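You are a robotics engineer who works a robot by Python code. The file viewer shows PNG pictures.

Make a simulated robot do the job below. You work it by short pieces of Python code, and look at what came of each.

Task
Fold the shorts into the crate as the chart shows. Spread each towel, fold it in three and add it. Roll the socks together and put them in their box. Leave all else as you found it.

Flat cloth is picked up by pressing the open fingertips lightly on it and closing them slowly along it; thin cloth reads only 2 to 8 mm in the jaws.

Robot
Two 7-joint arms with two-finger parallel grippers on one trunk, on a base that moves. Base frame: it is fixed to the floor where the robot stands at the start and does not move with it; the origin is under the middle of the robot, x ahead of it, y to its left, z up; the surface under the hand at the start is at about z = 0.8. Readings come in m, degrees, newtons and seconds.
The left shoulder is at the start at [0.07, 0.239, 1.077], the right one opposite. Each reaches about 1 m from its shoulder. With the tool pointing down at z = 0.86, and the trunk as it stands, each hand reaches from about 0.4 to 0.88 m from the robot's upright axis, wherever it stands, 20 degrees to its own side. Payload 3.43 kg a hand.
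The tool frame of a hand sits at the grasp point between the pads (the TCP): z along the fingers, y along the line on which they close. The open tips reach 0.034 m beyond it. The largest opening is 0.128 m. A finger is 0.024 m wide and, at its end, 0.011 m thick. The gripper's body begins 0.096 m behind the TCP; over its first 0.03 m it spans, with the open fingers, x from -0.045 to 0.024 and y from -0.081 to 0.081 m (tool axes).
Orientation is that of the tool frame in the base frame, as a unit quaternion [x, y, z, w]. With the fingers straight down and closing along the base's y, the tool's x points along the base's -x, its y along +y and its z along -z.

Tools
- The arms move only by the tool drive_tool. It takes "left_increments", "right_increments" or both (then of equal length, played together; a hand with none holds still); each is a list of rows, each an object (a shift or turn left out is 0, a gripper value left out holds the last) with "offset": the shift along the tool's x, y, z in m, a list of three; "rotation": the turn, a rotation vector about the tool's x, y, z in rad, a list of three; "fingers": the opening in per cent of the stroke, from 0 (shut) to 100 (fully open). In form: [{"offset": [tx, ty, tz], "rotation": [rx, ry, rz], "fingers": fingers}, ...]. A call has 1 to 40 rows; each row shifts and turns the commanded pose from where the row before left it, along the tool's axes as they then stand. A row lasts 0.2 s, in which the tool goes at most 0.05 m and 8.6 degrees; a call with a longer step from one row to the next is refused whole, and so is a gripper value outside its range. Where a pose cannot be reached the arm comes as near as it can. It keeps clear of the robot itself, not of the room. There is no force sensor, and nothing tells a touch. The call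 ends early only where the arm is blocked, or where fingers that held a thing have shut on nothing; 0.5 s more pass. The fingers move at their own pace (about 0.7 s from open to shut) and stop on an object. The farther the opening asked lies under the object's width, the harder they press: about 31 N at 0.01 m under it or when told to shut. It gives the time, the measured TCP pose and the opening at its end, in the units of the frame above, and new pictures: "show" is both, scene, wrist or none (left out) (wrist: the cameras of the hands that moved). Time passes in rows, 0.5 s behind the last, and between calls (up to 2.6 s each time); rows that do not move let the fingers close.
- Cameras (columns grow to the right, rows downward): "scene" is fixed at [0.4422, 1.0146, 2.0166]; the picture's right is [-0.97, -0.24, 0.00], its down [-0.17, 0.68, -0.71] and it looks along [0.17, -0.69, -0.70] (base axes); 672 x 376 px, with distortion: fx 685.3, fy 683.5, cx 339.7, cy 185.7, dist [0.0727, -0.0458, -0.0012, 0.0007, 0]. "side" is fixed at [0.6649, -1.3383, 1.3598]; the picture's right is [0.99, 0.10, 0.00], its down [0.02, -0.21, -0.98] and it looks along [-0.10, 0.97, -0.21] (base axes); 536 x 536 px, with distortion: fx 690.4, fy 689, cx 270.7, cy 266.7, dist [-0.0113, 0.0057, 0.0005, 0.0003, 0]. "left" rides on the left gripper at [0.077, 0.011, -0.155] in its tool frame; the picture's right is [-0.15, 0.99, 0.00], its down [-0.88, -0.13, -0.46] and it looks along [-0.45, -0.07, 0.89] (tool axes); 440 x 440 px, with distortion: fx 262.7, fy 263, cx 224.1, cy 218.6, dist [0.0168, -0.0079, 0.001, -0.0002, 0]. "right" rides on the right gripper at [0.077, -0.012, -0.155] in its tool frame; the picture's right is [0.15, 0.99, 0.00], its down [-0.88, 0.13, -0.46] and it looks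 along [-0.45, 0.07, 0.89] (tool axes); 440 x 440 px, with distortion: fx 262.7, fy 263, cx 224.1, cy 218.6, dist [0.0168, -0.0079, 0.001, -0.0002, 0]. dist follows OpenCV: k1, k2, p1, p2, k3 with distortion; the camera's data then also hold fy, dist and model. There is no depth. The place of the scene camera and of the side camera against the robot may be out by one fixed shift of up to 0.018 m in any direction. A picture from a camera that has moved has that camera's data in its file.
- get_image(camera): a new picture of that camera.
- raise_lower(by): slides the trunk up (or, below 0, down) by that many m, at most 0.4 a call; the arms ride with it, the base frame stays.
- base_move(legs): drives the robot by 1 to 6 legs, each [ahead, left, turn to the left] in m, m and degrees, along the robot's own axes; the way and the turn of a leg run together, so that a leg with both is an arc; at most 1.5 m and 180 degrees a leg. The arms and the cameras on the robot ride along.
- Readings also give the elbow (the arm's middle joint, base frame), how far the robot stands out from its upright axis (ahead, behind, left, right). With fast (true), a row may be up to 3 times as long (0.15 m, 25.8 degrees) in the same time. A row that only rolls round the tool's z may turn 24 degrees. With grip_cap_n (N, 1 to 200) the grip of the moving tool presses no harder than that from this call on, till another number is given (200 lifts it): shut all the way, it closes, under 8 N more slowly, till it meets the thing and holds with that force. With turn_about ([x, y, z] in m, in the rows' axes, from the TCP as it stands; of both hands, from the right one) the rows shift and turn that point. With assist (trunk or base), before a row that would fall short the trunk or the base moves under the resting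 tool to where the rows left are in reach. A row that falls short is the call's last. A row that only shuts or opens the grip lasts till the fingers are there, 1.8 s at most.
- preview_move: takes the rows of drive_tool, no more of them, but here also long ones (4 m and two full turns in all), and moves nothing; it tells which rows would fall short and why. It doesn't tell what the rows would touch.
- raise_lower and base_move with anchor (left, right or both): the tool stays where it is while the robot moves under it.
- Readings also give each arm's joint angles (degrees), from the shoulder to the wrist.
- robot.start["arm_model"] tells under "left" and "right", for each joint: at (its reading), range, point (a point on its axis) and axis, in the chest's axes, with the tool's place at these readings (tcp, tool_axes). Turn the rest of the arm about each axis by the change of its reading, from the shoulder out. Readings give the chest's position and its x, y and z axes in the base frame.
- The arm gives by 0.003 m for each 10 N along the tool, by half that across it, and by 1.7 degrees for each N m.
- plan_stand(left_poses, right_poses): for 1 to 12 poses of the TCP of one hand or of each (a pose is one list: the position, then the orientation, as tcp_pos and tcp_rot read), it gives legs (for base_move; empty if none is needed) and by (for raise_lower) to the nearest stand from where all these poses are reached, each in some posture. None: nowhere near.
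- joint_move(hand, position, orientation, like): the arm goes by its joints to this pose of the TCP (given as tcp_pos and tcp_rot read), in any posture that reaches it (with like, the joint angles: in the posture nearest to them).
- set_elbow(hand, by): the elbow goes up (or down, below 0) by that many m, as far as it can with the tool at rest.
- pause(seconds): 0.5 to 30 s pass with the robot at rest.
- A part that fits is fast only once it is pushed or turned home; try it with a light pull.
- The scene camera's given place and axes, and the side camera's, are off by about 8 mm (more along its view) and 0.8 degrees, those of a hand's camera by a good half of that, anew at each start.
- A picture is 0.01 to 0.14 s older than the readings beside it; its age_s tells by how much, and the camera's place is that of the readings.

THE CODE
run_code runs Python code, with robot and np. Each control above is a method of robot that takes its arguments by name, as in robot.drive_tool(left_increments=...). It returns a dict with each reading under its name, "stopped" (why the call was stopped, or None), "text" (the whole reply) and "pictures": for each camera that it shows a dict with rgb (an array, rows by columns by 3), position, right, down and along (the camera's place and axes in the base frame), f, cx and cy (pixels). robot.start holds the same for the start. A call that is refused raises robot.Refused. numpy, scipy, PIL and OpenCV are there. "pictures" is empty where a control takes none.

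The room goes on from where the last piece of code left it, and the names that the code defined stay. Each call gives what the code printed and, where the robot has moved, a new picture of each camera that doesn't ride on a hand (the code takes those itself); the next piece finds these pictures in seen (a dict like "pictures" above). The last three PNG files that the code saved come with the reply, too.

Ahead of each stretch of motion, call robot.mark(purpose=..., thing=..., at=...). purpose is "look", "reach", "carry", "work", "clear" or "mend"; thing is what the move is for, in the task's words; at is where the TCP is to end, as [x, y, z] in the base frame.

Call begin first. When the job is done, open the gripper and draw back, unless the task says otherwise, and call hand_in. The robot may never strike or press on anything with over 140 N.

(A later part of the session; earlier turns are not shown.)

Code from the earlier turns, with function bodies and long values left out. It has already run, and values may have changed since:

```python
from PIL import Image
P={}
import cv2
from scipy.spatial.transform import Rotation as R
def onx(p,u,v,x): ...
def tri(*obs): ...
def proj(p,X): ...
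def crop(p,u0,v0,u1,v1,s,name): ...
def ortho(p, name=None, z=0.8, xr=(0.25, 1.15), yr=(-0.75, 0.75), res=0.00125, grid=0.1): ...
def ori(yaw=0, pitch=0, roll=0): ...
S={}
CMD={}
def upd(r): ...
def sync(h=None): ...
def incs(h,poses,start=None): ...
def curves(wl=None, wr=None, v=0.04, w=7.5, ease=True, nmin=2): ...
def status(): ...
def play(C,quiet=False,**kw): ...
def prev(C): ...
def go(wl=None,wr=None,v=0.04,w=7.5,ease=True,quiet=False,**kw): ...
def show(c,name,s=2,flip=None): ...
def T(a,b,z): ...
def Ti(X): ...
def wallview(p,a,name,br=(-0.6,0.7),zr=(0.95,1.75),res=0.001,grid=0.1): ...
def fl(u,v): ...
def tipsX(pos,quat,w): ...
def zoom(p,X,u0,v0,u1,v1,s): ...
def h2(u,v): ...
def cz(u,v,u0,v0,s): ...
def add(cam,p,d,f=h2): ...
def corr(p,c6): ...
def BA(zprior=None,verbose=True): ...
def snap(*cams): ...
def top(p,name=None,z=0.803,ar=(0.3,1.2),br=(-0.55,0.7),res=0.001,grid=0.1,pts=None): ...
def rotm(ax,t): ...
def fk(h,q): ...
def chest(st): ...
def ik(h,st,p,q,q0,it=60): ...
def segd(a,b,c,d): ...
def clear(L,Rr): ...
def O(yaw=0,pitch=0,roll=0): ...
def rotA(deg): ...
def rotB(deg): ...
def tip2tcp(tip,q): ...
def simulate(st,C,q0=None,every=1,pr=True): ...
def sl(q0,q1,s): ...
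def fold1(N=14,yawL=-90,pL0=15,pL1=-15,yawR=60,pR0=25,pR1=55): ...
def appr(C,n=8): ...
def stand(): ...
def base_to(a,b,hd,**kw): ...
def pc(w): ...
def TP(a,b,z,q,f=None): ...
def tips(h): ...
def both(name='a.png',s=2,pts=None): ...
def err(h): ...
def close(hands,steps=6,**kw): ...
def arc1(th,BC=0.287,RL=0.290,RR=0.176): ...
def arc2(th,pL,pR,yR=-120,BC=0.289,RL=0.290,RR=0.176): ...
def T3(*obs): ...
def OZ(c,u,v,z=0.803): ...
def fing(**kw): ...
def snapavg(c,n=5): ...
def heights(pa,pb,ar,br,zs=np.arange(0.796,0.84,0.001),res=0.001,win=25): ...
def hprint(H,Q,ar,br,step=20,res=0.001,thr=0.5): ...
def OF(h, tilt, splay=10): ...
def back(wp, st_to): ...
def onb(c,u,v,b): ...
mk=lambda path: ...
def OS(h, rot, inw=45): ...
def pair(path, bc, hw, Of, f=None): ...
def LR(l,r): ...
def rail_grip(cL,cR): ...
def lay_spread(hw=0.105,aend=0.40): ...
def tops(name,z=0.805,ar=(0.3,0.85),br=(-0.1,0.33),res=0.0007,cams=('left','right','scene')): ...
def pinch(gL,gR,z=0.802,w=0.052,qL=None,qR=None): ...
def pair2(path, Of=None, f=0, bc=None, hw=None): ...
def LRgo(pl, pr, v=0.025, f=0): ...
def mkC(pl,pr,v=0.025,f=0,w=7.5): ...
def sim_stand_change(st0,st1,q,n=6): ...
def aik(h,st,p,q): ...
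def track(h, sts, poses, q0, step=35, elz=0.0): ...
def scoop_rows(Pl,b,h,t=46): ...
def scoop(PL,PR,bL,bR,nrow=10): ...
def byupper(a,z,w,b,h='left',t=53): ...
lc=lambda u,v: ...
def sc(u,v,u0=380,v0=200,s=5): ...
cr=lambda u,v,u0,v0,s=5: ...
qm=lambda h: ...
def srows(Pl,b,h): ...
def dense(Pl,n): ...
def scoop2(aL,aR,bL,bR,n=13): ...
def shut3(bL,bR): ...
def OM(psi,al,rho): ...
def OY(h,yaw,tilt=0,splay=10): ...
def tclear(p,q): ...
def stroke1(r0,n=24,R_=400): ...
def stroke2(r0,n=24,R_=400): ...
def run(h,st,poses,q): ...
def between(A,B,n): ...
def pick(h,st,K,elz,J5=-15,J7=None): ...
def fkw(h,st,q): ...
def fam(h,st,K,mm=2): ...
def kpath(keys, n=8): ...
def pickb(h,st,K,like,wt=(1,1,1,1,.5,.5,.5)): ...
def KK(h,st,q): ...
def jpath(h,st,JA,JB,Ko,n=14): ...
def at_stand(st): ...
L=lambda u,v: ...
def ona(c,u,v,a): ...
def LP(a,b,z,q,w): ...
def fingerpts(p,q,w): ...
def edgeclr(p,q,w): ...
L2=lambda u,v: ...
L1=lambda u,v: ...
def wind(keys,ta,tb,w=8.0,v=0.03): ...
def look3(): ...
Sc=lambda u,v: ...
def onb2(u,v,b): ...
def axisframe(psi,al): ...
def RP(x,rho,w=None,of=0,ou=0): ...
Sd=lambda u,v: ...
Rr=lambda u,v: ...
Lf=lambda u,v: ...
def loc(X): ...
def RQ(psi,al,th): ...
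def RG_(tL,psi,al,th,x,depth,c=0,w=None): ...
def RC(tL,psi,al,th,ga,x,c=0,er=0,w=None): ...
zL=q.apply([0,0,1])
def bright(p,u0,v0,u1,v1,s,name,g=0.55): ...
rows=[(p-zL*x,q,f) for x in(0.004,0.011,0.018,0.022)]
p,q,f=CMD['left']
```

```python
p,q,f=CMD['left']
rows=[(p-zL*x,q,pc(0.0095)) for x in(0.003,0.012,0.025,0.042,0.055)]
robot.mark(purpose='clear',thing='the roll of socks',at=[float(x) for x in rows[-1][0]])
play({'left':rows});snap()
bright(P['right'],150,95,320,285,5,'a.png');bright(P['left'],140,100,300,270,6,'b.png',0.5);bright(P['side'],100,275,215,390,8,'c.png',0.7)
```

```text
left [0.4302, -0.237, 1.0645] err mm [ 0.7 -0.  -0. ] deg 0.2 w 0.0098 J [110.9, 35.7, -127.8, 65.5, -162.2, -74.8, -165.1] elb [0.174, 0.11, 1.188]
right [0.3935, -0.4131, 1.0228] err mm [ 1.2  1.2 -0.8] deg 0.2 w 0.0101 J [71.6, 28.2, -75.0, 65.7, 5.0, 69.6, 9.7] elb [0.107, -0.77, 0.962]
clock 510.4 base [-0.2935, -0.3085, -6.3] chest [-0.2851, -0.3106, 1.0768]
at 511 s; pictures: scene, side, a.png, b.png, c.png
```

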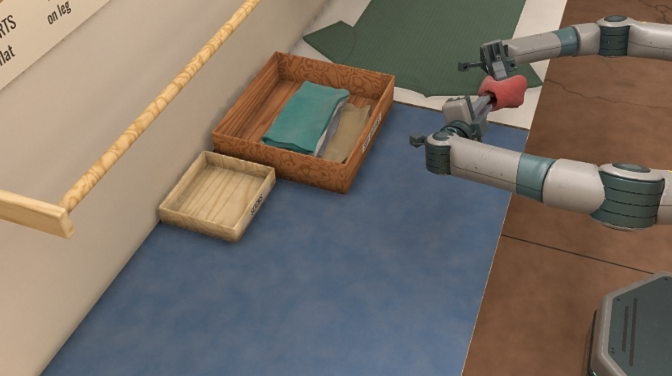

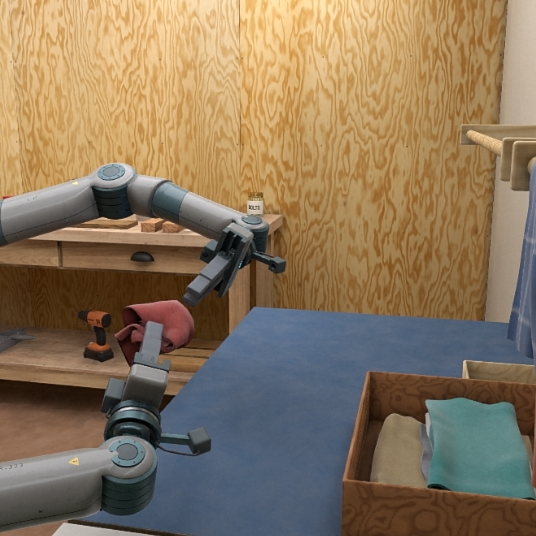

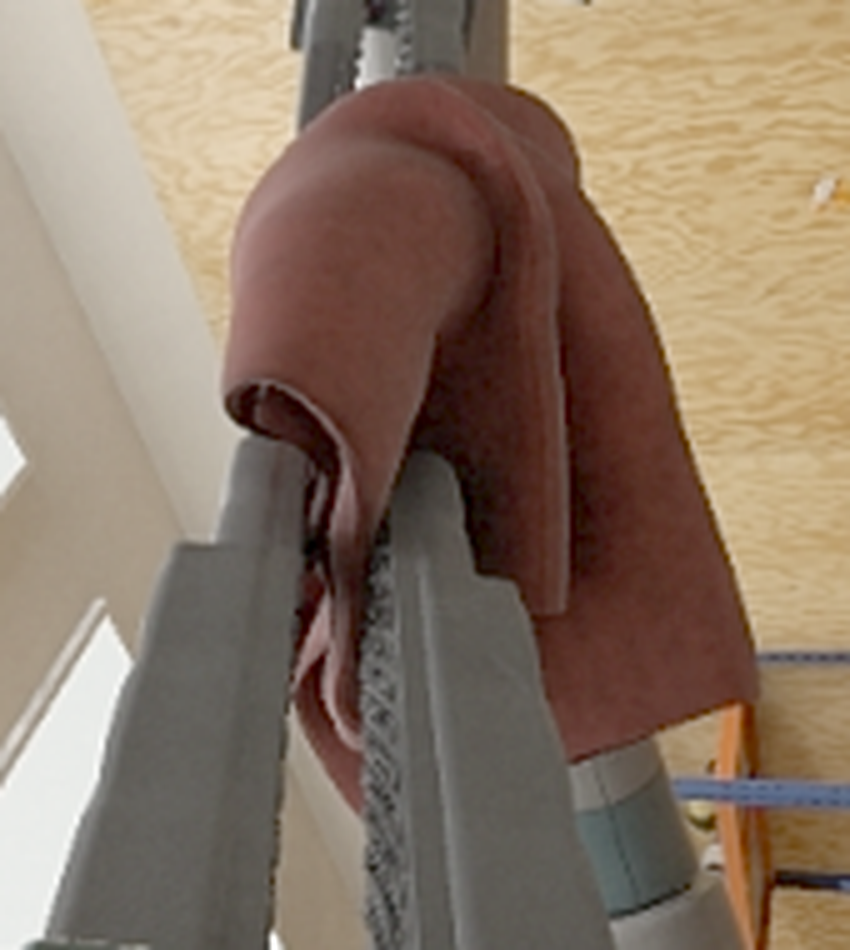

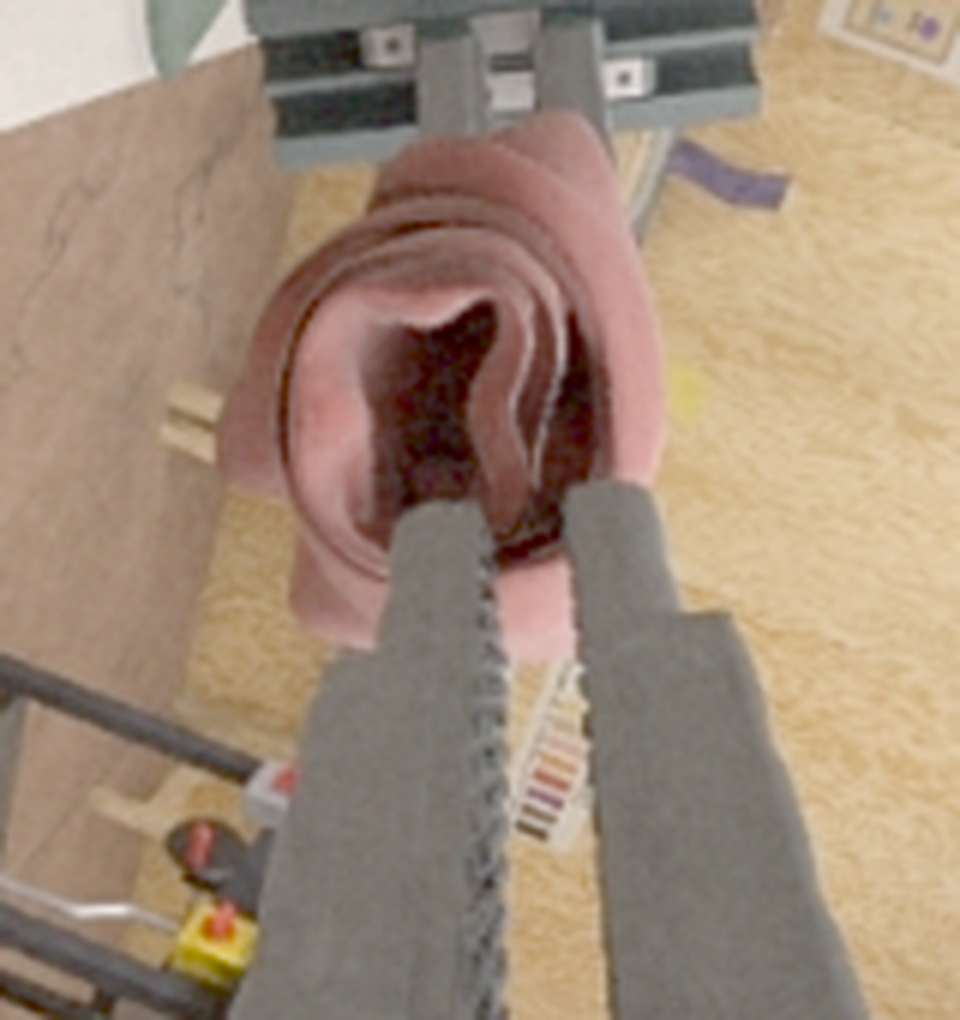

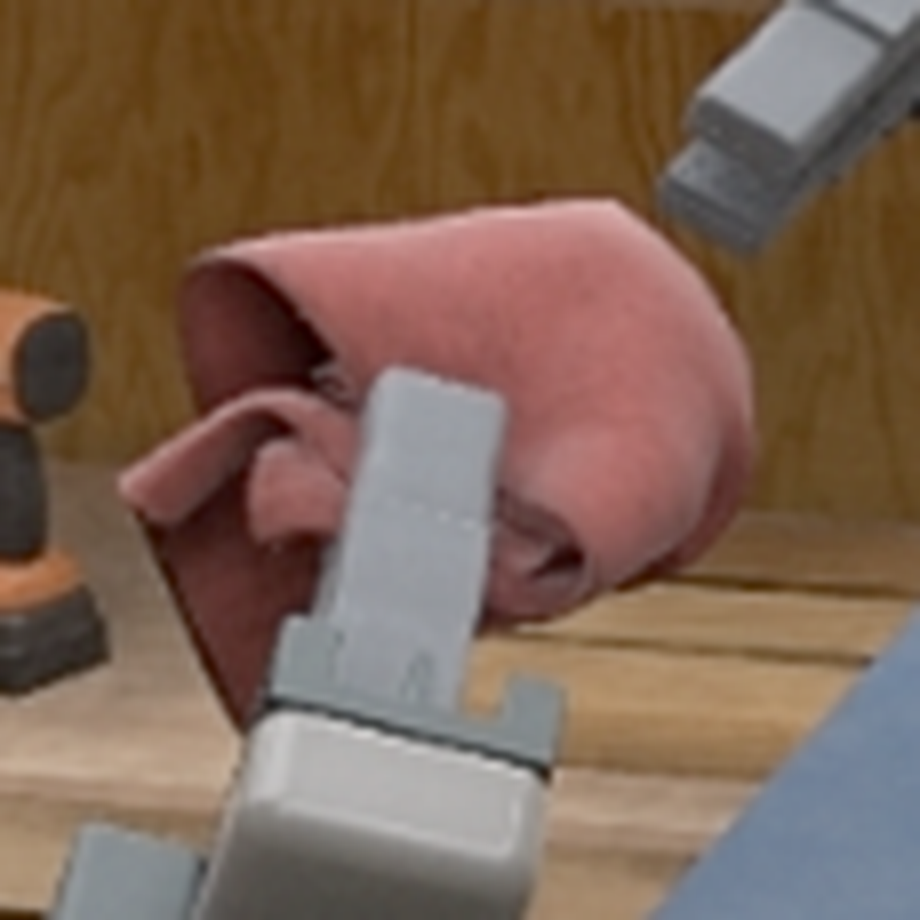

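```python
snap()
def redmask(p):
    h=cv2.cvtColor(np.ascontiguousarray(p['rgb']),cv2.COLOR_RGB2HSV).astype(int)
    red=((h[...,0]<=7)|(h[...,0]>=170))&(h[...,1]>70)&(h[...,2]>15);grey=(h[...,1]<75)&(h[...,2]<175)|(h[...,2]<22)|((h[...,0]>60)&(h[...,0]<105)&(h[...,2]<110)&(h[...,1]<130))
    return red,grey
pr,qr,_=CMD['right'];tipR=pr+qr.apply([0,0,0.034])
g=np.mgrid[-0.1:0.1:0.003,-0.09:0.09:0.003,-0.06:0.12:0.003].reshape(3,-1).T;Wd=tipR+qr.apply(g)
ok=np.ones(len(g),bool);nred=np.zeros(len(g),int)
for c in('side','scene','left','right'):
    red,grey=redmask(P[c]);al=cv2.morphologyEx((red|grey).astype(np.uint8),cv2.MORPH_CLOSE,np.ones((3,3)))>0
    uv=np.round(proj(P[c],Wd)).astype(int);H,W_=red.shape;ins=(uv[:,0]>=0)&(uv[:,0]<W_)&(uv[:,1]>=0)&(uv[:,1]<H);u=np.clip(uv[:,0],0,W_-1);v=np.clip(uv[:,1],0,H-1)
    ok&=al[v,u]|~ins;nred+=red[v,u]&ins
V=g[ok&(nred>=3)];print(len(V),V.min(0),V.max(0))
import PIL.ImageDraw as ID
im=Image.new('RGB',(1500,500),'white');dr=ID.Draw(im)
for k,(i,j) in enumerate([(2,0),(2,1),(1,0)]):
    for x in V: u=k*500+200+x[i]*2200+(50 if k==2 else 0);v=250-x[j]*2200;dr.ellipse([u-3,v-3,u+3,v+3],fill=(200,60,60))
    for t in np.arange(-0.1,0.101,0.02):
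        u=k*500+200+t*2200+(50 if k==2 else 0);dr.line([u,30,u,470],fill=(0,0,255) if abs(t)<1e-6 else (200,200,200));dr.line([k*500,250-t*2200,k*500+480,250-t*2200],fill=(0,0,255) if abs(t)<1e-6 else (200,200,200))
    dr.text((k*500+10,5),'right=%s up=%s'%('xyz'[i],'xyz'[j]),fill='black')
im.save('a.png');print('tool y in table frame',Ti(qr.apply([0,1,0])),'x',Ti(qr.apply([1,0,0])))
top(P['scene'],'b.png',z=0.85,ar=(0.7,1.15),br=(-0.15,0.25),res=0.0006,grid=0.05)
crop(P['scene'],450,55,550,135,8,'c.png')
```

```text
18135 [-0.049 -0.021 -0.06 ] [0.062 0.066 0.117]
tool y in table frame [-0.3923  0.2454 -0.8865] x [ 0.8944  0.3266 -0.3054]
at 511 s; pictures: a.png, b.png, c.png
```

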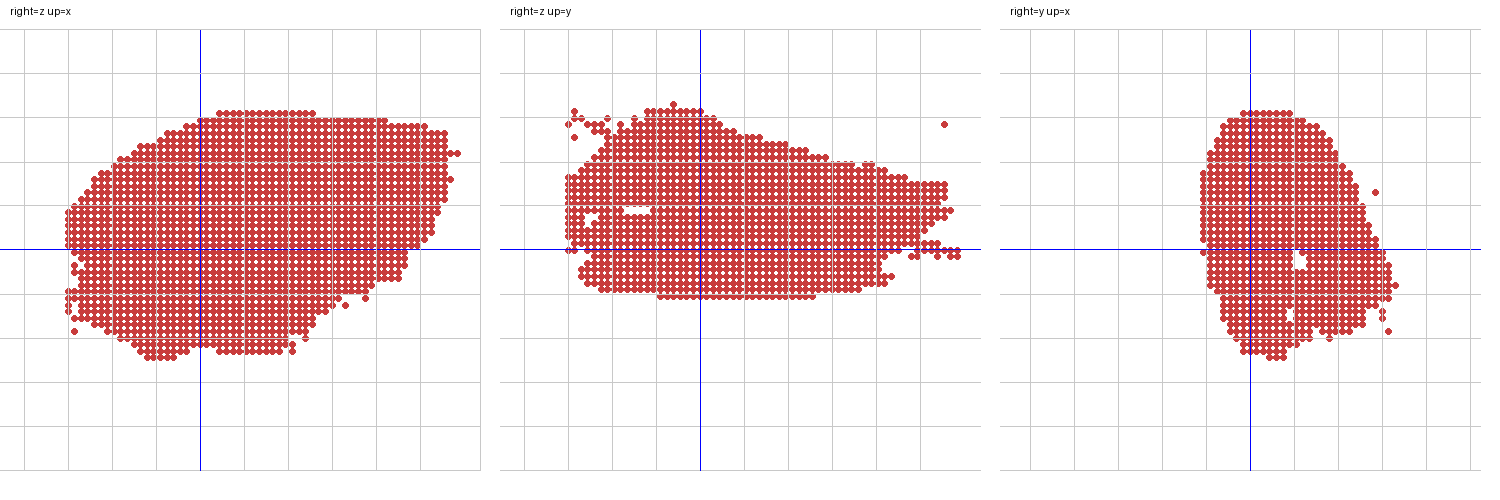

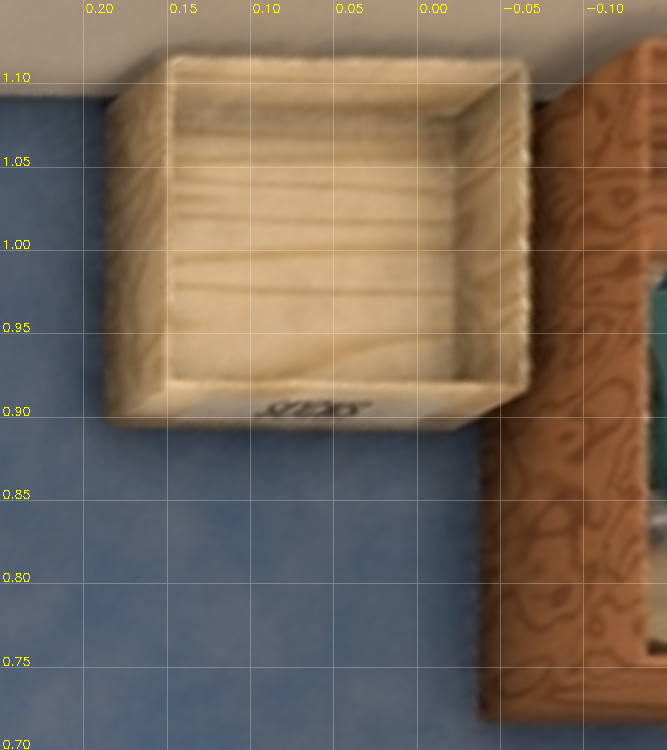

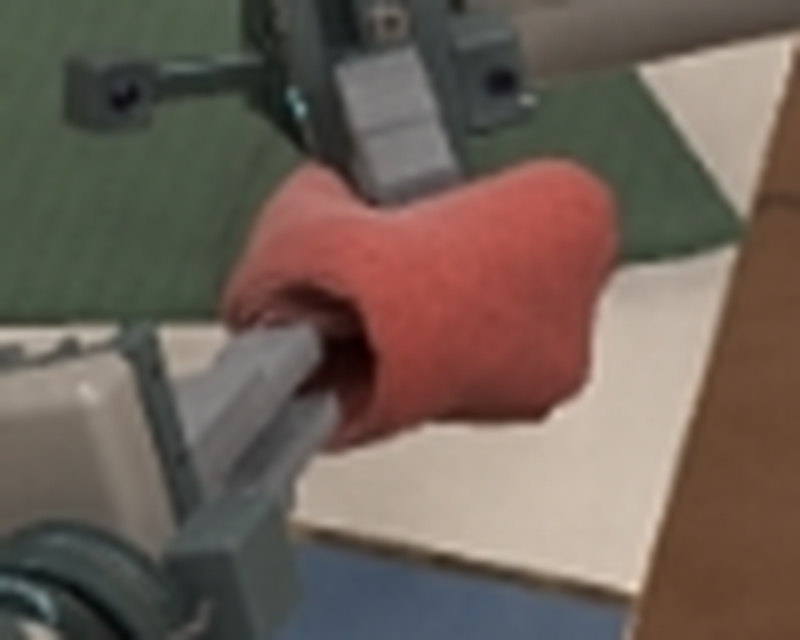

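```python
st=stand();st2=(0.04,0.13,0,st[3]);da,db=st2[0]-st[0],st2[1]-st[1]
WRc=TP(0.47,-0.41,1.0,OM(15,18,-65),0)
WLc=TP(0.33,-0.13,1.05,OM(-85,20,-540),pc(0.05))
p,q,f=CMD['left'];WL0=(p-zL*0.04,q,pc(0.02))
C=curves([WL0,WLc],[CMD['right'],WRc],v=0.03,w=7.5)
q1,e,c=simulate(st,C,every=4);print(e,c,min(tclear(p,q) for p,q,f in C['right']));prev(C)
sh=T(da,db,0)
path=[(WRc[0]+sh,WRc[1],0),TP(0.97,0.07,0.95,OM(3,33,-62)),TP(1.0,0.07,0.89,OM(0,40,-60)),TP(1.0,0.04,0.845,OM(0,40,-60)),TP(0.95,0.03,0.90,OM(0,40,-40))]
ps=[x for i in range(len(path)-1) for x in between(path[i],path[i+1],4)]
Q=run('right',st2,ps,q1['right']);print(len(Q),len(ps))
KL=KK('left',st2,q1['left']);print('left',{k:Ti(v).round(2) for k,v in KL.items()})
for i in range(3,len(Q),4): print(np.degrees(Q[i][0]).round().astype(int),Ti(Q[i][1]['el']).round(2),Ti(Q[i][1]['wr']).round(2),'clr %.2f'%clear(KL,Q[i][1]))
K=KK('right',st2,q1['right']);print('right after drive',{k:Ti(v).round(2) for k,v in K.items()})
```

```text
0  l e0.000 [ 109   35 -128   60 -162  -79 -165] el[0.16 0.12 1.18] r e0.000 [ 72  27 -75  62   5  72  10] el[ 0.19 -0.74  0.96] clr 0.152
4  l e0.000 [ 112   38 -132   61 -161  -80 -152] el[0.14 0.15 1.19] r e0.000 [ 75  38 -79  83  -2  44   9] el[ 0.16 -0.82  0.99] clr 0.203
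8  l e0.000 [ 118   43 -139   70 -160  -74 -137] el[0.11 0.17 1.21] r e0.000 [ 91  45 -97 104 -12   6  17] el[ 0.13 -0.86  1.08] clr 0.233
12  l e0.000 [ 128   47 -147   83 -160  -65 -121] el[0.07 0.2  1.24] r e0.000 [ 118   37 -128  118   -2  -31   17] el[ 0.13 -0.82  1.23] clr 0.261
16  l e0.020 [ 133   54 -147   98 -164  -55 -104] el[0.02 0.24 1.24] r e0.000 [ 126   23 -136  124   15  -60   12] el[ 0.15 -0.73  1.3 ] clr 0.244
0.02030286334114258 0.15243141635102883 0.08889999999999998
17 rows: left hand would fall short: row 15, 16, 17 (row 15: joint 3, 5 at its end (1 is at the shoulder); short by 0.008 m and 2.0 degrees; another posture of the arm reaches the last pose; with assist the robot looks for a place from which the rows are in reach)
16 16
left {'sh': array([0.11, 0.37, 1.08]), 'el': array([0.32, 0.71, 1.24]), 'wr': array([0.62, 0.59, 1.13]), 'tcp': array([0.63, 0.36, 1.06])}
[ 118    2 -147   72   63  -29  -18] [ 0.5  -0.11  1.26] [0.74 0.06 1.1 ] clr 0.23
[ 109   -1 -145   55   87  -30  -46] [ 0.52 -0.08  1.19] [0.79 0.07 1.06] clr 0.24
[ 106    1 -147   57   80  -27  -39] [ 0.53 -0.1   1.17] [0.79 0.04 1.02] clr 0.27
[ 117    5 -147   74   71  -30  -47] [ 0.5  -0.13  1.25] [0.74 0.03 1.07] clr 0.26
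right after drive {'sh': array([ 0.11, -0.11,  1.08]), 'el': array([ 0.45, -0.26,  1.3 ]), 'wr': array([ 0.52, -0.01,  1.08]), 'tcp': array([0.74, 0.05, 1.01])}
at 511 s; pictures: scene, side
```

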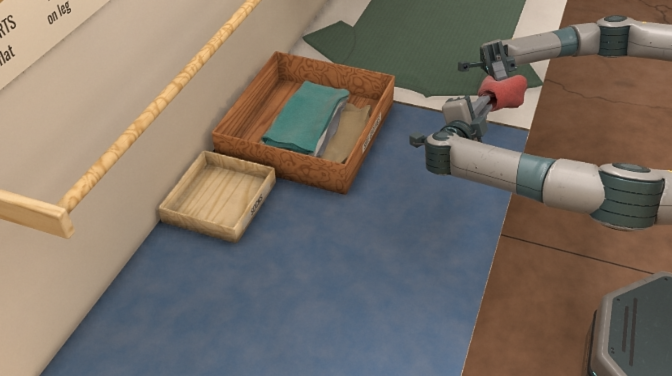

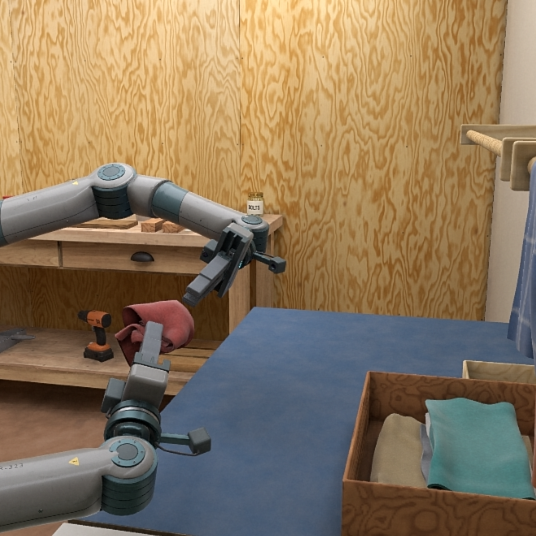

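```python
st2=(0.04,0.12,0,st[3]);da,db=st2[0]-st[0],st2[1]-st[1];sh=T(da,db,0)
WR1=TP(0.47,-0.37,1.0,OM(70,15,-90),0)
WRc=TP(0.53,-0.40,0.96,OM(32,33,-65),0)
WLc=TP(0.37,-0.13,1.02,OM(-92,3,-560),pc(0.05))
C=curves([WL0,TP(0.40,-0.16,1.05,OM(-95,8,-580),pc(0.04)),WLc],[CMD['right'],WR1,WRc],v=0.03,w=7.5)
q1,e,c=simulate(st,C,every=3);print(e,c,min(tclear(p,q) for p,q,f in C['right']));prev(C)
path=[(WRc[0]+sh,WRc[1],0),TP(0.96,0.08,0.94,OM(20,38,-62)),TP(0.995,0.08,0.89,OM(15,40,-60)),TP(1.0,0.05,0.845,OM(15,40,-60)),TP(0.95,0.03,0.90,OM(15,40,-40))]
ps=[x for i in range(len(path)-1) for x in between(path[i],path[i+1],4)]
Q=run('right',st2,ps,q1['right']);print(len(Q),len(ps))
KL=KK('left',st2,q1['left']);print('left',{k:Ti(v).round(2) for k,v in KL.items()})
for i in range(3,len(Q),4): print(np.degrees(Q[i][0]).round().astype(int),Ti(Q[i][1]['el']).round(2),Ti(Q[i][1]['wr']).round(2),'clr %.2f'%clear(KL,Q[i][1]))
K=KK('right',st2,q1['right']);print('right after drive',{k:Ti(v).round(2) for k,v in K.items()})
def boxd(X,lo,hi): return np.linalg.norm(np.maximum(np.maximum(np.array(lo)-X,X-np.array(hi)),0),axis=1).min()
def handpts(p,q,w):
    G=[[x,y,z] for x in np.linspace(-0.045,0.024,4) for y in np.linspace(-0.081,0.081,9) for z in(-0.096,-0.126,-0.15)]
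    G+=[[x,s*(w/2+y),z] for s in(1,-1) for x in(-0.012,0.012) for z in np.linspace(-0.096,0.034,14) for y in(0,0.011 if z>0 else 0.02)]
    G+=[[0.077+x,-0.012+y,-0.155+z] for x in(-0.02,0.025) for y in(-0.02,0.02) for z in(-0.03,0.005)]
    return Ti(p+q.apply(np.array(G)))
OBS={'crate':((0.725,-0.47,0.8),(1.09,-0.082,0.9)),'near':((0.91,-0.068,0.8),(0.925,0.152,0.852)),'right':((0.91,-0.068,0.8),(1.11,-0.056,0.852)),'left':((0.91,0.14,0.8),(1.11,0.153,0.852)),'floor':((0.35,-0.48,0.7),(1.12,0.6,0.808))}
def oclr(p,q,w): X=handpts(p,q,w);return {k:round(float(boxd(X,*v)),3) for k,v in OBS.items()}
for p,q,f in path: print(oclr(p,q,0.012),oclr(p,q,0.04)['near'])
print('drive',min(oclr(WRc[0]+sh*k,WRc[1],0.012)['crate'] for k in np.linspace(0,1,20)))
```

```text
0  l e0.000 [ 109   35 -128   60 -162  -79 -165] el[0.16 0.12 1.18] r e0.000 [ 72  27 -75  62   5  72  10] el[ 0.19 -0.74  0.96] clr 0.154
3  l e0.000 [ 110   38 -130   60 -161  -81 -159] el[0.15 0.14 1.18] r e0.000 [ 76  34 -79  73  -1  56   9] el[ 0.17 -0.79  0.99] clr 0.191
6  l e0.000 [ 113   42 -132   70 -159  -76 -153] el[0.13 0.17 1.19] r e0.000 [ 85  41 -88  86 -13  36  14] el[ 0.15 -0.84  1.05] clr 0.215
9  l e0.000 [ 114   46 -135   77 -157  -73 -146] el[0.11 0.19 1.19] r e0.000 [ 103   42 -110   97  -26   14   28] el[ 0.14 -0.85  1.14] clr 0.244
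12  l e0.000 [ 114   49 -138   81 -155  -72 -140] el[0.09 0.21 1.18] r e0.000 [ 127   26 -144  102  -23   -8   42] el[ 0.14 -0.75  1.29] clr 0.278
14  l e0.000 [ 114   51 -139   83 -153  -72 -137] el[0.08 0.22 1.17] r e0.000 [ 128   20 -147  103   14  -16    8] el[ 0.14 -0.71  1.31] clr 0.276
0.0002942499938808708 0.15352212032041485 0.08889999999999998
15 rows: every row is in reach
16 16
left {'sh': array([0.11, 0.36, 1.08]), 'el': array([0.38, 0.68, 1.17]), 'wr': array([0.68, 0.6 , 1.03]), 'tcp': array([0.67, 0.36, 1.02])}
[ 118    6 -147   70   89  -14  -57] [ 0.5  -0.14  1.26] [0.76 0.01 1.11] clr 0.27
[ 109    3 -144   57   97  -19  -67] [ 0.52 -0.12  1.19] [0.8  0.03 1.06] clr 0.27
[ 106    4 -147   57   93  -15  -64] [ 0.53 -0.13  1.17] [ 0.8  -0.    1.02] clr 0.29
[ 117   10 -147   75   73  -17  -63] [ 0.5  -0.17  1.24] [ 0.75 -0.02  1.07] clr 0.30
right after drive {'sh': array([ 0.11, -0.12,  1.08]), 'el': array([ 0.44, -0.25,  1.31]), 'wr': array([ 0.64, -0.06,  1.11]), 'tcp': array([0.8 , 0.04, 0.98])}
{'crate': 0.077, 'near': 0.125, 'right': 0.158, 'left': 0.155, 'floor': 0.135} 0.119
{'crate': 0.093, 'near': 0.075, 'right': 0.139, 'left': 0.095, 'floor': 0.116} 0.064
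{'crate': 0.073, 'near': 0.048, 'right': 0.093, 'left': 0.06, 'floor': 0.066} 0.037
{'crate': 0.032, 'near': 0.017, 'right': 0.043, 'left': 0.07, 'floor': 0.021} 0.007
{'crate': 0.042, 'near': 0.035, 'right': 0.081, 'left': 0.102, 'floor': 0.077} 0.028
drive 0.043
at 511 s; pictures: scene, side
```

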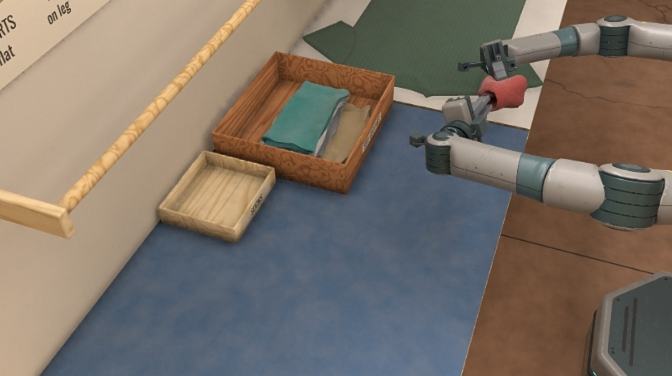

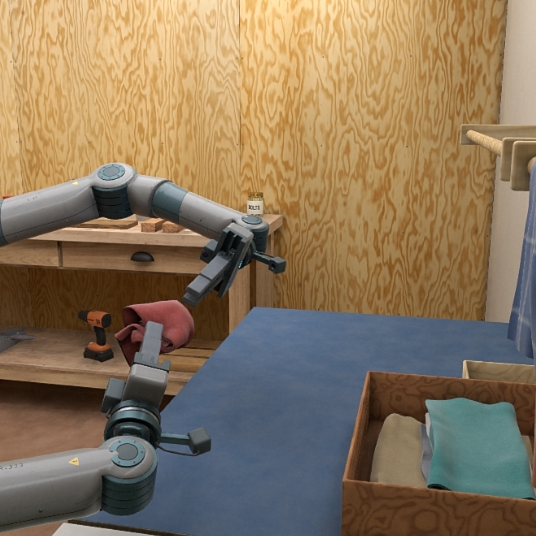

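```python
for yaw,st2 in[(32,(0.04,0.12,0,st[3])),(35,(0.04,0.18,0,st[3]))]:
    da,db=st2[0]-st[0],st2[1]-st[1];sh=T(da,db,0)
    WRc=TP(0.54,-0.36,0.975,OM(62,28,-70),0)
    C=curves([WL0,WLc],[CMD['right'],WRc],v=0.03,w=7.5)
    q1,e,c=simulate(st,C,every=5);print(e,c,min(tclear(p,q) for p,q,f in C['right']));prev(C)
    path=[(WRc[0]+sh,WRc[1],0),TP(0.96,0.085,0.94,OM(yaw+8,38,-62)),TP(0.995,0.08,0.89,OM(yaw,40,-60)),TP(1.0,0.055,0.845,OM(yaw,40,-60)),TP(0.96,0.025,0.90,OM(yaw,40,-40))]
    ps=[x for i in range(len(path)-1) for x in between(path[i],path[i+1],4)]
    Q=run('right',st2,ps,q1['right']);print(len(Q),len(ps))
    KL=KK('left',st2,q1['left'])
    for i in range(3,len(Q),4): print(np.degrees(Q[i][0]).round().astype(int),Ti(Q[i][1]['el']).round(2),Ti(Q[i][1]['wr']).round(2),'clr %.2f'%clear(KL,Q[i][1]))
    for p,q,f in path: print(oclr(p,q,0.012),oclr(p,q,0.04)['near'])
    print('drive',min(oclr(WRc[0]+sh*k,WRc[1],0.012)['crate'] for k in np.linspace(0,1,20)))
```

```text
0  l e0.000 [ 109   35 -128   60 -162  -79 -165] el[0.16 0.12 1.18] r e0.000 [ 72  27 -75  62   5  72  10] el[ 0.19 -0.74  0.96] clr 0.153
5  l e0.000 [ 110   40 -131   60 -158  -84 -149] el[0.14 0.16 1.17] r e0.000 [ 83  35 -84  76 -11  50  10] el[ 0.17 -0.8   1.03] clr 0.218
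10  l e0.000 [ 113   50 -138   80 -154  -74 -137] el[0.09 0.21 1.17] r e0.000 [ 102   34 -108   83  -34   25   23] el[ 0.17 -0.79  1.15] clr 0.272
11  l e0.000 [ 114   51 -139   83 -154  -72 -136] el[0.08 0.22 1.17] r e0.000 [ 104   33 -111   83  -36   22   25] el[ 0.17 -0.79  1.16] clr 0.281
0.0002544673513330118 0.1531260575724347 0.08889999999999998
12 rows: every row is in reach
16 16
[ 109   15 -131   61  -38   20   42] [ 0.51 -0.21  1.2 ] [ 0.8  -0.05  1.11] clr 0.31
[ 105    8 -137   52  -37   18   48] [ 0.53 -0.16  1.17] [ 0.82 -0.03  1.06] clr 0.32
[ 100   10 -135   50  -38   17   44] [ 0.53 -0.17  1.13] [ 0.82 -0.05  1.02] clr 0.35
[ 111   17 -139   66  -46   14   35] [ 0.5  -0.22  1.2 ] [ 0.78 -0.08  1.07] clr 0.35
{'crate': 0.073, 'near': 0.127, 'right': 0.157, 'left': 0.138, 'floor': 0.147} 0.116
{'crate': 0.077, 'near': 0.075, 'right': 0.119, 'left': 0.094, 'floor': 0.116} 0.066
{'crate': 0.047, 'near': 0.051, 'right': 0.074, 'left': 0.061, 'floor': 0.066} 0.042
{'crate': 0.003, 'near': 0.022, 'right': 0.025, 'left': 0.066, 'floor': 0.021} 0.014
{'crate': 0.017, 'near': 0.042, 'right': 0.071, 'left': 0.109, 'floor': 0.077} 0.038
drive 0.055
0  l e0.000 [ 109   35 -128   60 -162  -79 -165] el[0.16 0.12 1.18] r e0.000 [ 72  27 -75  62   5  72  10] el[ 0.19 -0.74  0.96] clr 0.153
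5  l e0.000 [ 110   40 -131   60 -158  -84 -149] el[0.14 0.16 1.17] r e0.000 [ 83  35 -84  76 -11  50  10] el[ 0.17 -0.8   1.03] clr 0.218
10  l e0.000 [ 113   50 -138   80 -154  -74 -137] el[0.09 0.21 1.17] r e0.000 [ 102   34 -108   83  -34   25   23] el[ 0.17 -0.79  1.15] clr 0.272
11  l e0.000 [ 114   51 -139   83 -154  -72 -136] el[0.08 0.22 1.17] r e0.000 [ 104   33 -111   83  -36   22   25] el[ 0.17 -0.79  1.16] clr 0.281
0.0002544673513330118 0.1531260575724347 0.08889999999999998
12 rows: every row is in reach
16 16
[ 106   22 -123   60  -39   27   32] [ 0.5  -0.2   1.17] [ 0.8  -0.06  1.11] clr 0.35
[ 103   16 -128   51  -39   24   37] [ 0.52 -0.16  1.15] [ 0.83 -0.04  1.06] clr 0.35
[  97   18 -125   48  -39   24   32] [ 0.52 -0.17  1.11] [ 0.83 -0.06  1.02] clr 0.35
[ 107   26 -128   64  -48   21   23] [ 0.49 -0.22  1.17] [ 0.79 -0.09  1.07] clr 0.35
{'crate': 0.104, 'near': 0.127, 'right': 0.168, 'left': 0.127, 'floor': 0.147} 0.116
{'crate': 0.074, 'near': 0.076, 'right': 0.117, 'left': 0.095, 'floor': 0.116} 0.066
{'crate': 0.044, 'near': 0.052, 'right': 0.072, 'left': 0.061, 'floor': 0.066} 0.044
{'crate': 0.003, 'near': 0.024, 'right': 0.024, 'left': 0.066, 'floor': 0.021} 0.016
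{'crate': 0.017, 'near': 0.043, 'right': 0.07, 'left': 0.109, 'floor': 0.077} 0.039
drive 0.063
at 511 s; pictures: scene, side
```

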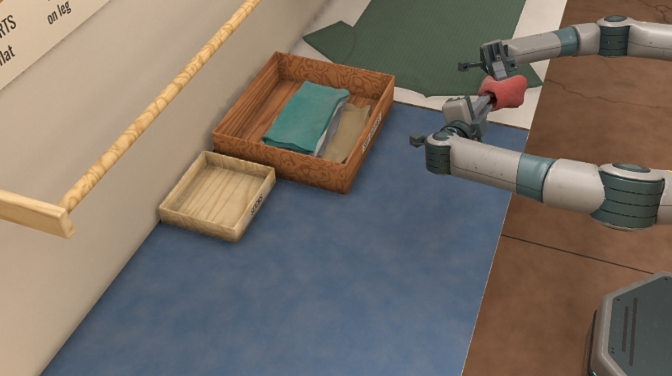

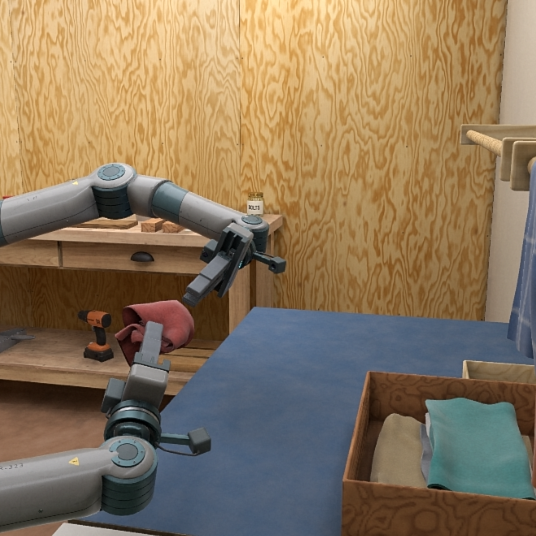

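```python
st2=(0.04,0.24,0,st[3]);yaw=20
da,db=st2[0]-st[0],st2[1]-st[1];sh=T(da,db,0)
WRc=TP(0.55,-0.42,0.975,OM(58,28,-68),0)
C=curves([WL0,WLc],[CMD['right'],WRc],v=0.028,w=6.5)
q1,e,c=simulate(st,C,every=5);print(e,c,min(tclear(p,q) for p,q,f in C['right']));r=prev(C)
path=[(WRc[0]+sh,WRc[1],0),TP(0.96,0.085,0.94,OM(yaw+8,38,-62)),TP(0.995,0.08,0.89,OM(yaw,40,-60)),TP(1.0,0.055,0.845,OM(yaw,40,-60)),TP(0.96,0.035,0.90,OM(yaw,40,-40))]
ps=[x for i in range(len(path)-1) for x in between(path[i],path[i+1],4)]
Q=run('right',st2,ps,q1['right']);print(len(Q),len(ps))
for i in range(3,len(Q),4): print(np.degrees(Q[i][0]).round().astype(int),Ti(Q[i][1]['el']).round(2),Ti(Q[i][1]['wr']).round(2))
for p,q,f in path: print(oclr(p,q,0.012),oclr(p,q,0.04)['near'])
dr_=min(oclr(WRc[0]+sh*k,WRc[1],0.012)['crate'] for k in np.linspace(0,1,20));print('drive',dr_)
if 'every row' in r['text'] and len(Q)==len(ps) and dr_>0.04:
    robot.mark(purpose='carry',thing='the roll of socks to their box',at=[float(x) for x in path[3][0]])
    play(C);snap();both('a.png');bright(P['side'],150,290,330,450,5,'c.png',0.7)
```

```text
0  l e0.000 [ 109   35 -128   60 -162  -79 -165] el[0.16 0.12 1.18] r e0.000 [ 72  27 -75  62   5  72  10] el[ 0.19 -0.74  0.96] clr 0.152
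5  l e0.000 [ 109   39 -131   58 -159  -84 -152] el[0.15 0.15 1.17] r e0.000 [ 80  35 -82  75  -8  53   9] el[ 0.17 -0.8   1.02] clr 0.220
10  l e0.000 [ 112   46 -135   71 -155  -78 -140] el[0.11 0.19 1.17] r e0.000 [ 96  40 -98  83 -28  33  17] el[ 0.16 -0.83  1.11] clr 0.287
13  l e0.000 [ 114   51 -139   83 -154  -72 -136] el[0.08 0.22 1.17] r e0.000 [ 105   38 -111   83  -38   23   24] el[ 0.15 -0.82  1.16] clr 0.337
0.00027621938563073 0.15203450198456672 0.08889999999999998
14 rows: every row is in reach
16 16
[ 117   20 -145   70  -39   11   54] [ 0.48 -0.13  1.24] [ 0.77 -0.01  1.11]
[ 111   14 -147   61  -52   12   72] [ 0.51 -0.09  1.2 ] [0.8  0.01 1.06]
[ 106   17 -145   58  -53   11   68] [ 0.51 -0.11  1.16] [ 0.81 -0.02  1.02]
[ 115   22 -147   72  -70   10   67] [ 0.48 -0.14  1.23] [ 0.77 -0.04  1.07]
{'crate': 0.108, 'near': 0.123, 'right': 0.169, 'left': 0.123, 'floor': 0.147} 0.112
{'crate': 0.088, 'near': 0.075, 'right': 0.131, 'left': 0.093, 'floor': 0.116} 0.065
{'crate': 0.064, 'near': 0.049, 'right': 0.086, 'left': 0.06, 'floor': 0.066} 0.038
{'crate': 0.025, 'near': 0.018, 'right': 0.037, 'left': 0.065, 'floor': 0.021} 0.008
{'crate': 0.037, 'near': 0.041, 'right': 0.083, 'left': 0.098, 'floor': 0.077} 0.034
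drive 0.058
left [0.3591, -0.1351, 1.0218] err mm [0.5 0.5 0. ] deg 0.3 w 0.0487 J [114.9, 52.3, -138.3, 84.9, -154.8, -71.2, -136.2] elb [0.102, 0.215, 1.172]
right [0.4841, -0.4996, 0.9901] err mm [ 1.2  0.9 -0.9] deg 0.5 w 0.0095 J [106.7, 38.7, -113.7, 85.9, -37.2, 21.5, 24.3] elb [0.066, -0.836, 1.165]
clock 513.9 base [-0.2935, -0.3085, -6.3] chest [-0.2856, -0.3104, 1.0761]
at 514 s; pictures: scene, side, a.png, c.png
```

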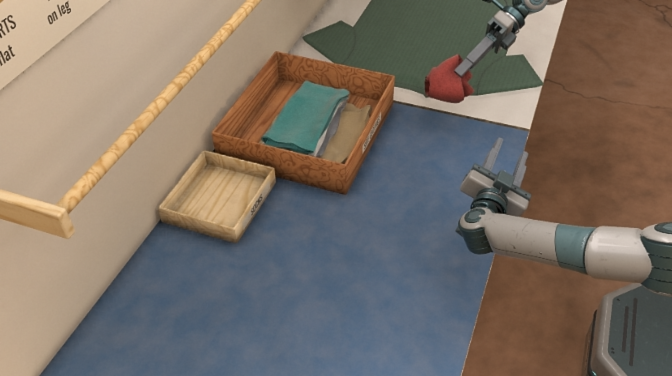

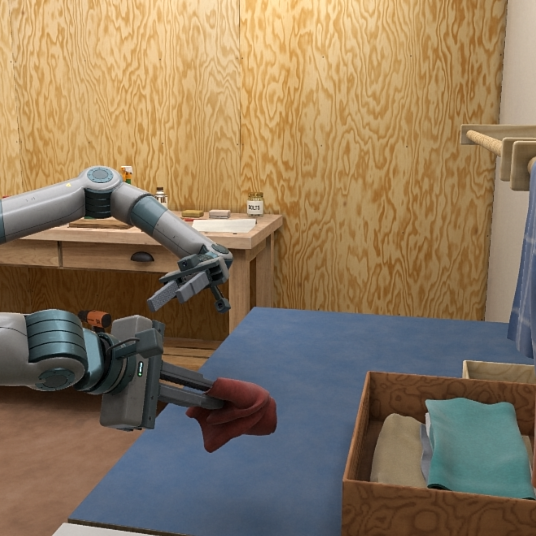

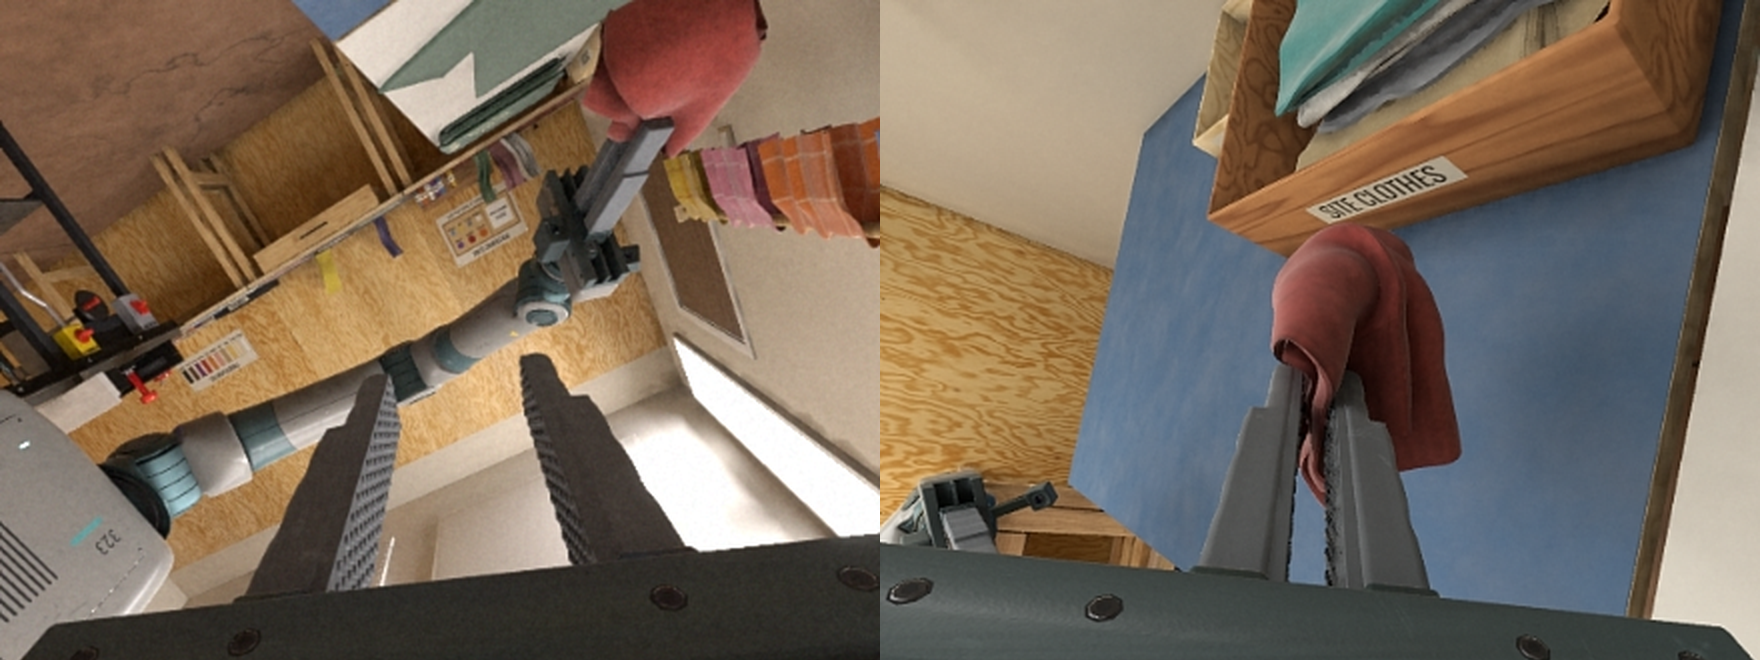

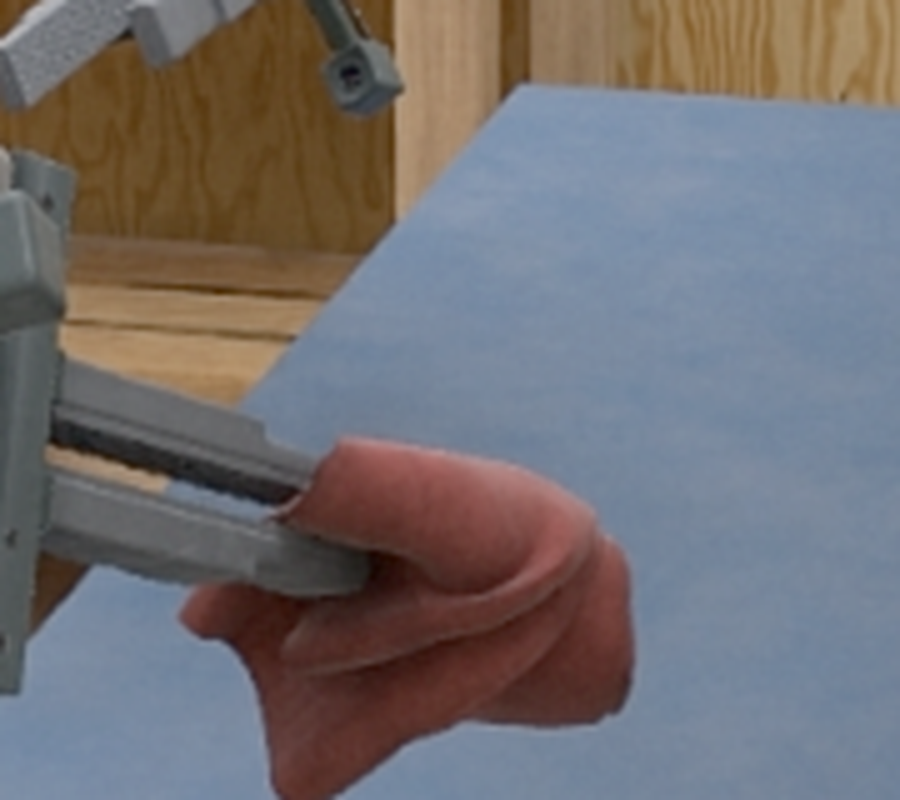

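```python
def legs_to(pts):
    x,y,h0=S['robot x, y, heading'];L=[];cur=np.array([x,y,0.])
    for a,b in pts:
        t=T(a,b,0);dd=R.from_euler('z',-h0,degrees=True).apply(t-cur);L.append([float(dd[0]),float(dd[1]),0.0]);cur=t
    return L
r=robot.base_move(legs=legs_to([(-0.14,0.08),(0.04,0.24)]));upd(r);sync();print(r['stopped'],np.round(stand(),3));status()
snap();both('a.png');crop(P['scene'],130,110,400,270,4,'b.png');crop(P['side'],330,300,536,480,5,'c.png');print(tips('right'))
```

```text
None [0.04  0.235 0.1   1.076]
left [0.7152, 0.4054, 1.0221] err mm [0. 0. 0.] deg 0.0 w 0.0487 J [115.0, 52.4, -138.3, 85.0, -154.8, -71.2, -136.3] elb [0.458, 0.755, 1.172]
right [0.8421, 0.0416, 0.9906] err mm [0. 0. 0.] deg 0.0 w 0.0095 J [106.6, 38.8, -113.5, 86.0, -37.2, 21.3, 24.1] elb [0.426, -0.297, 1.165]
clock 520.5 base [0.0654, 0.2293, -6.1] chest [0.0718, 0.2278, 1.0761]
[0.8485 0.1578 0.9747]
at 521 s; pictures: scene, side, a.png, b.png, c.png
```

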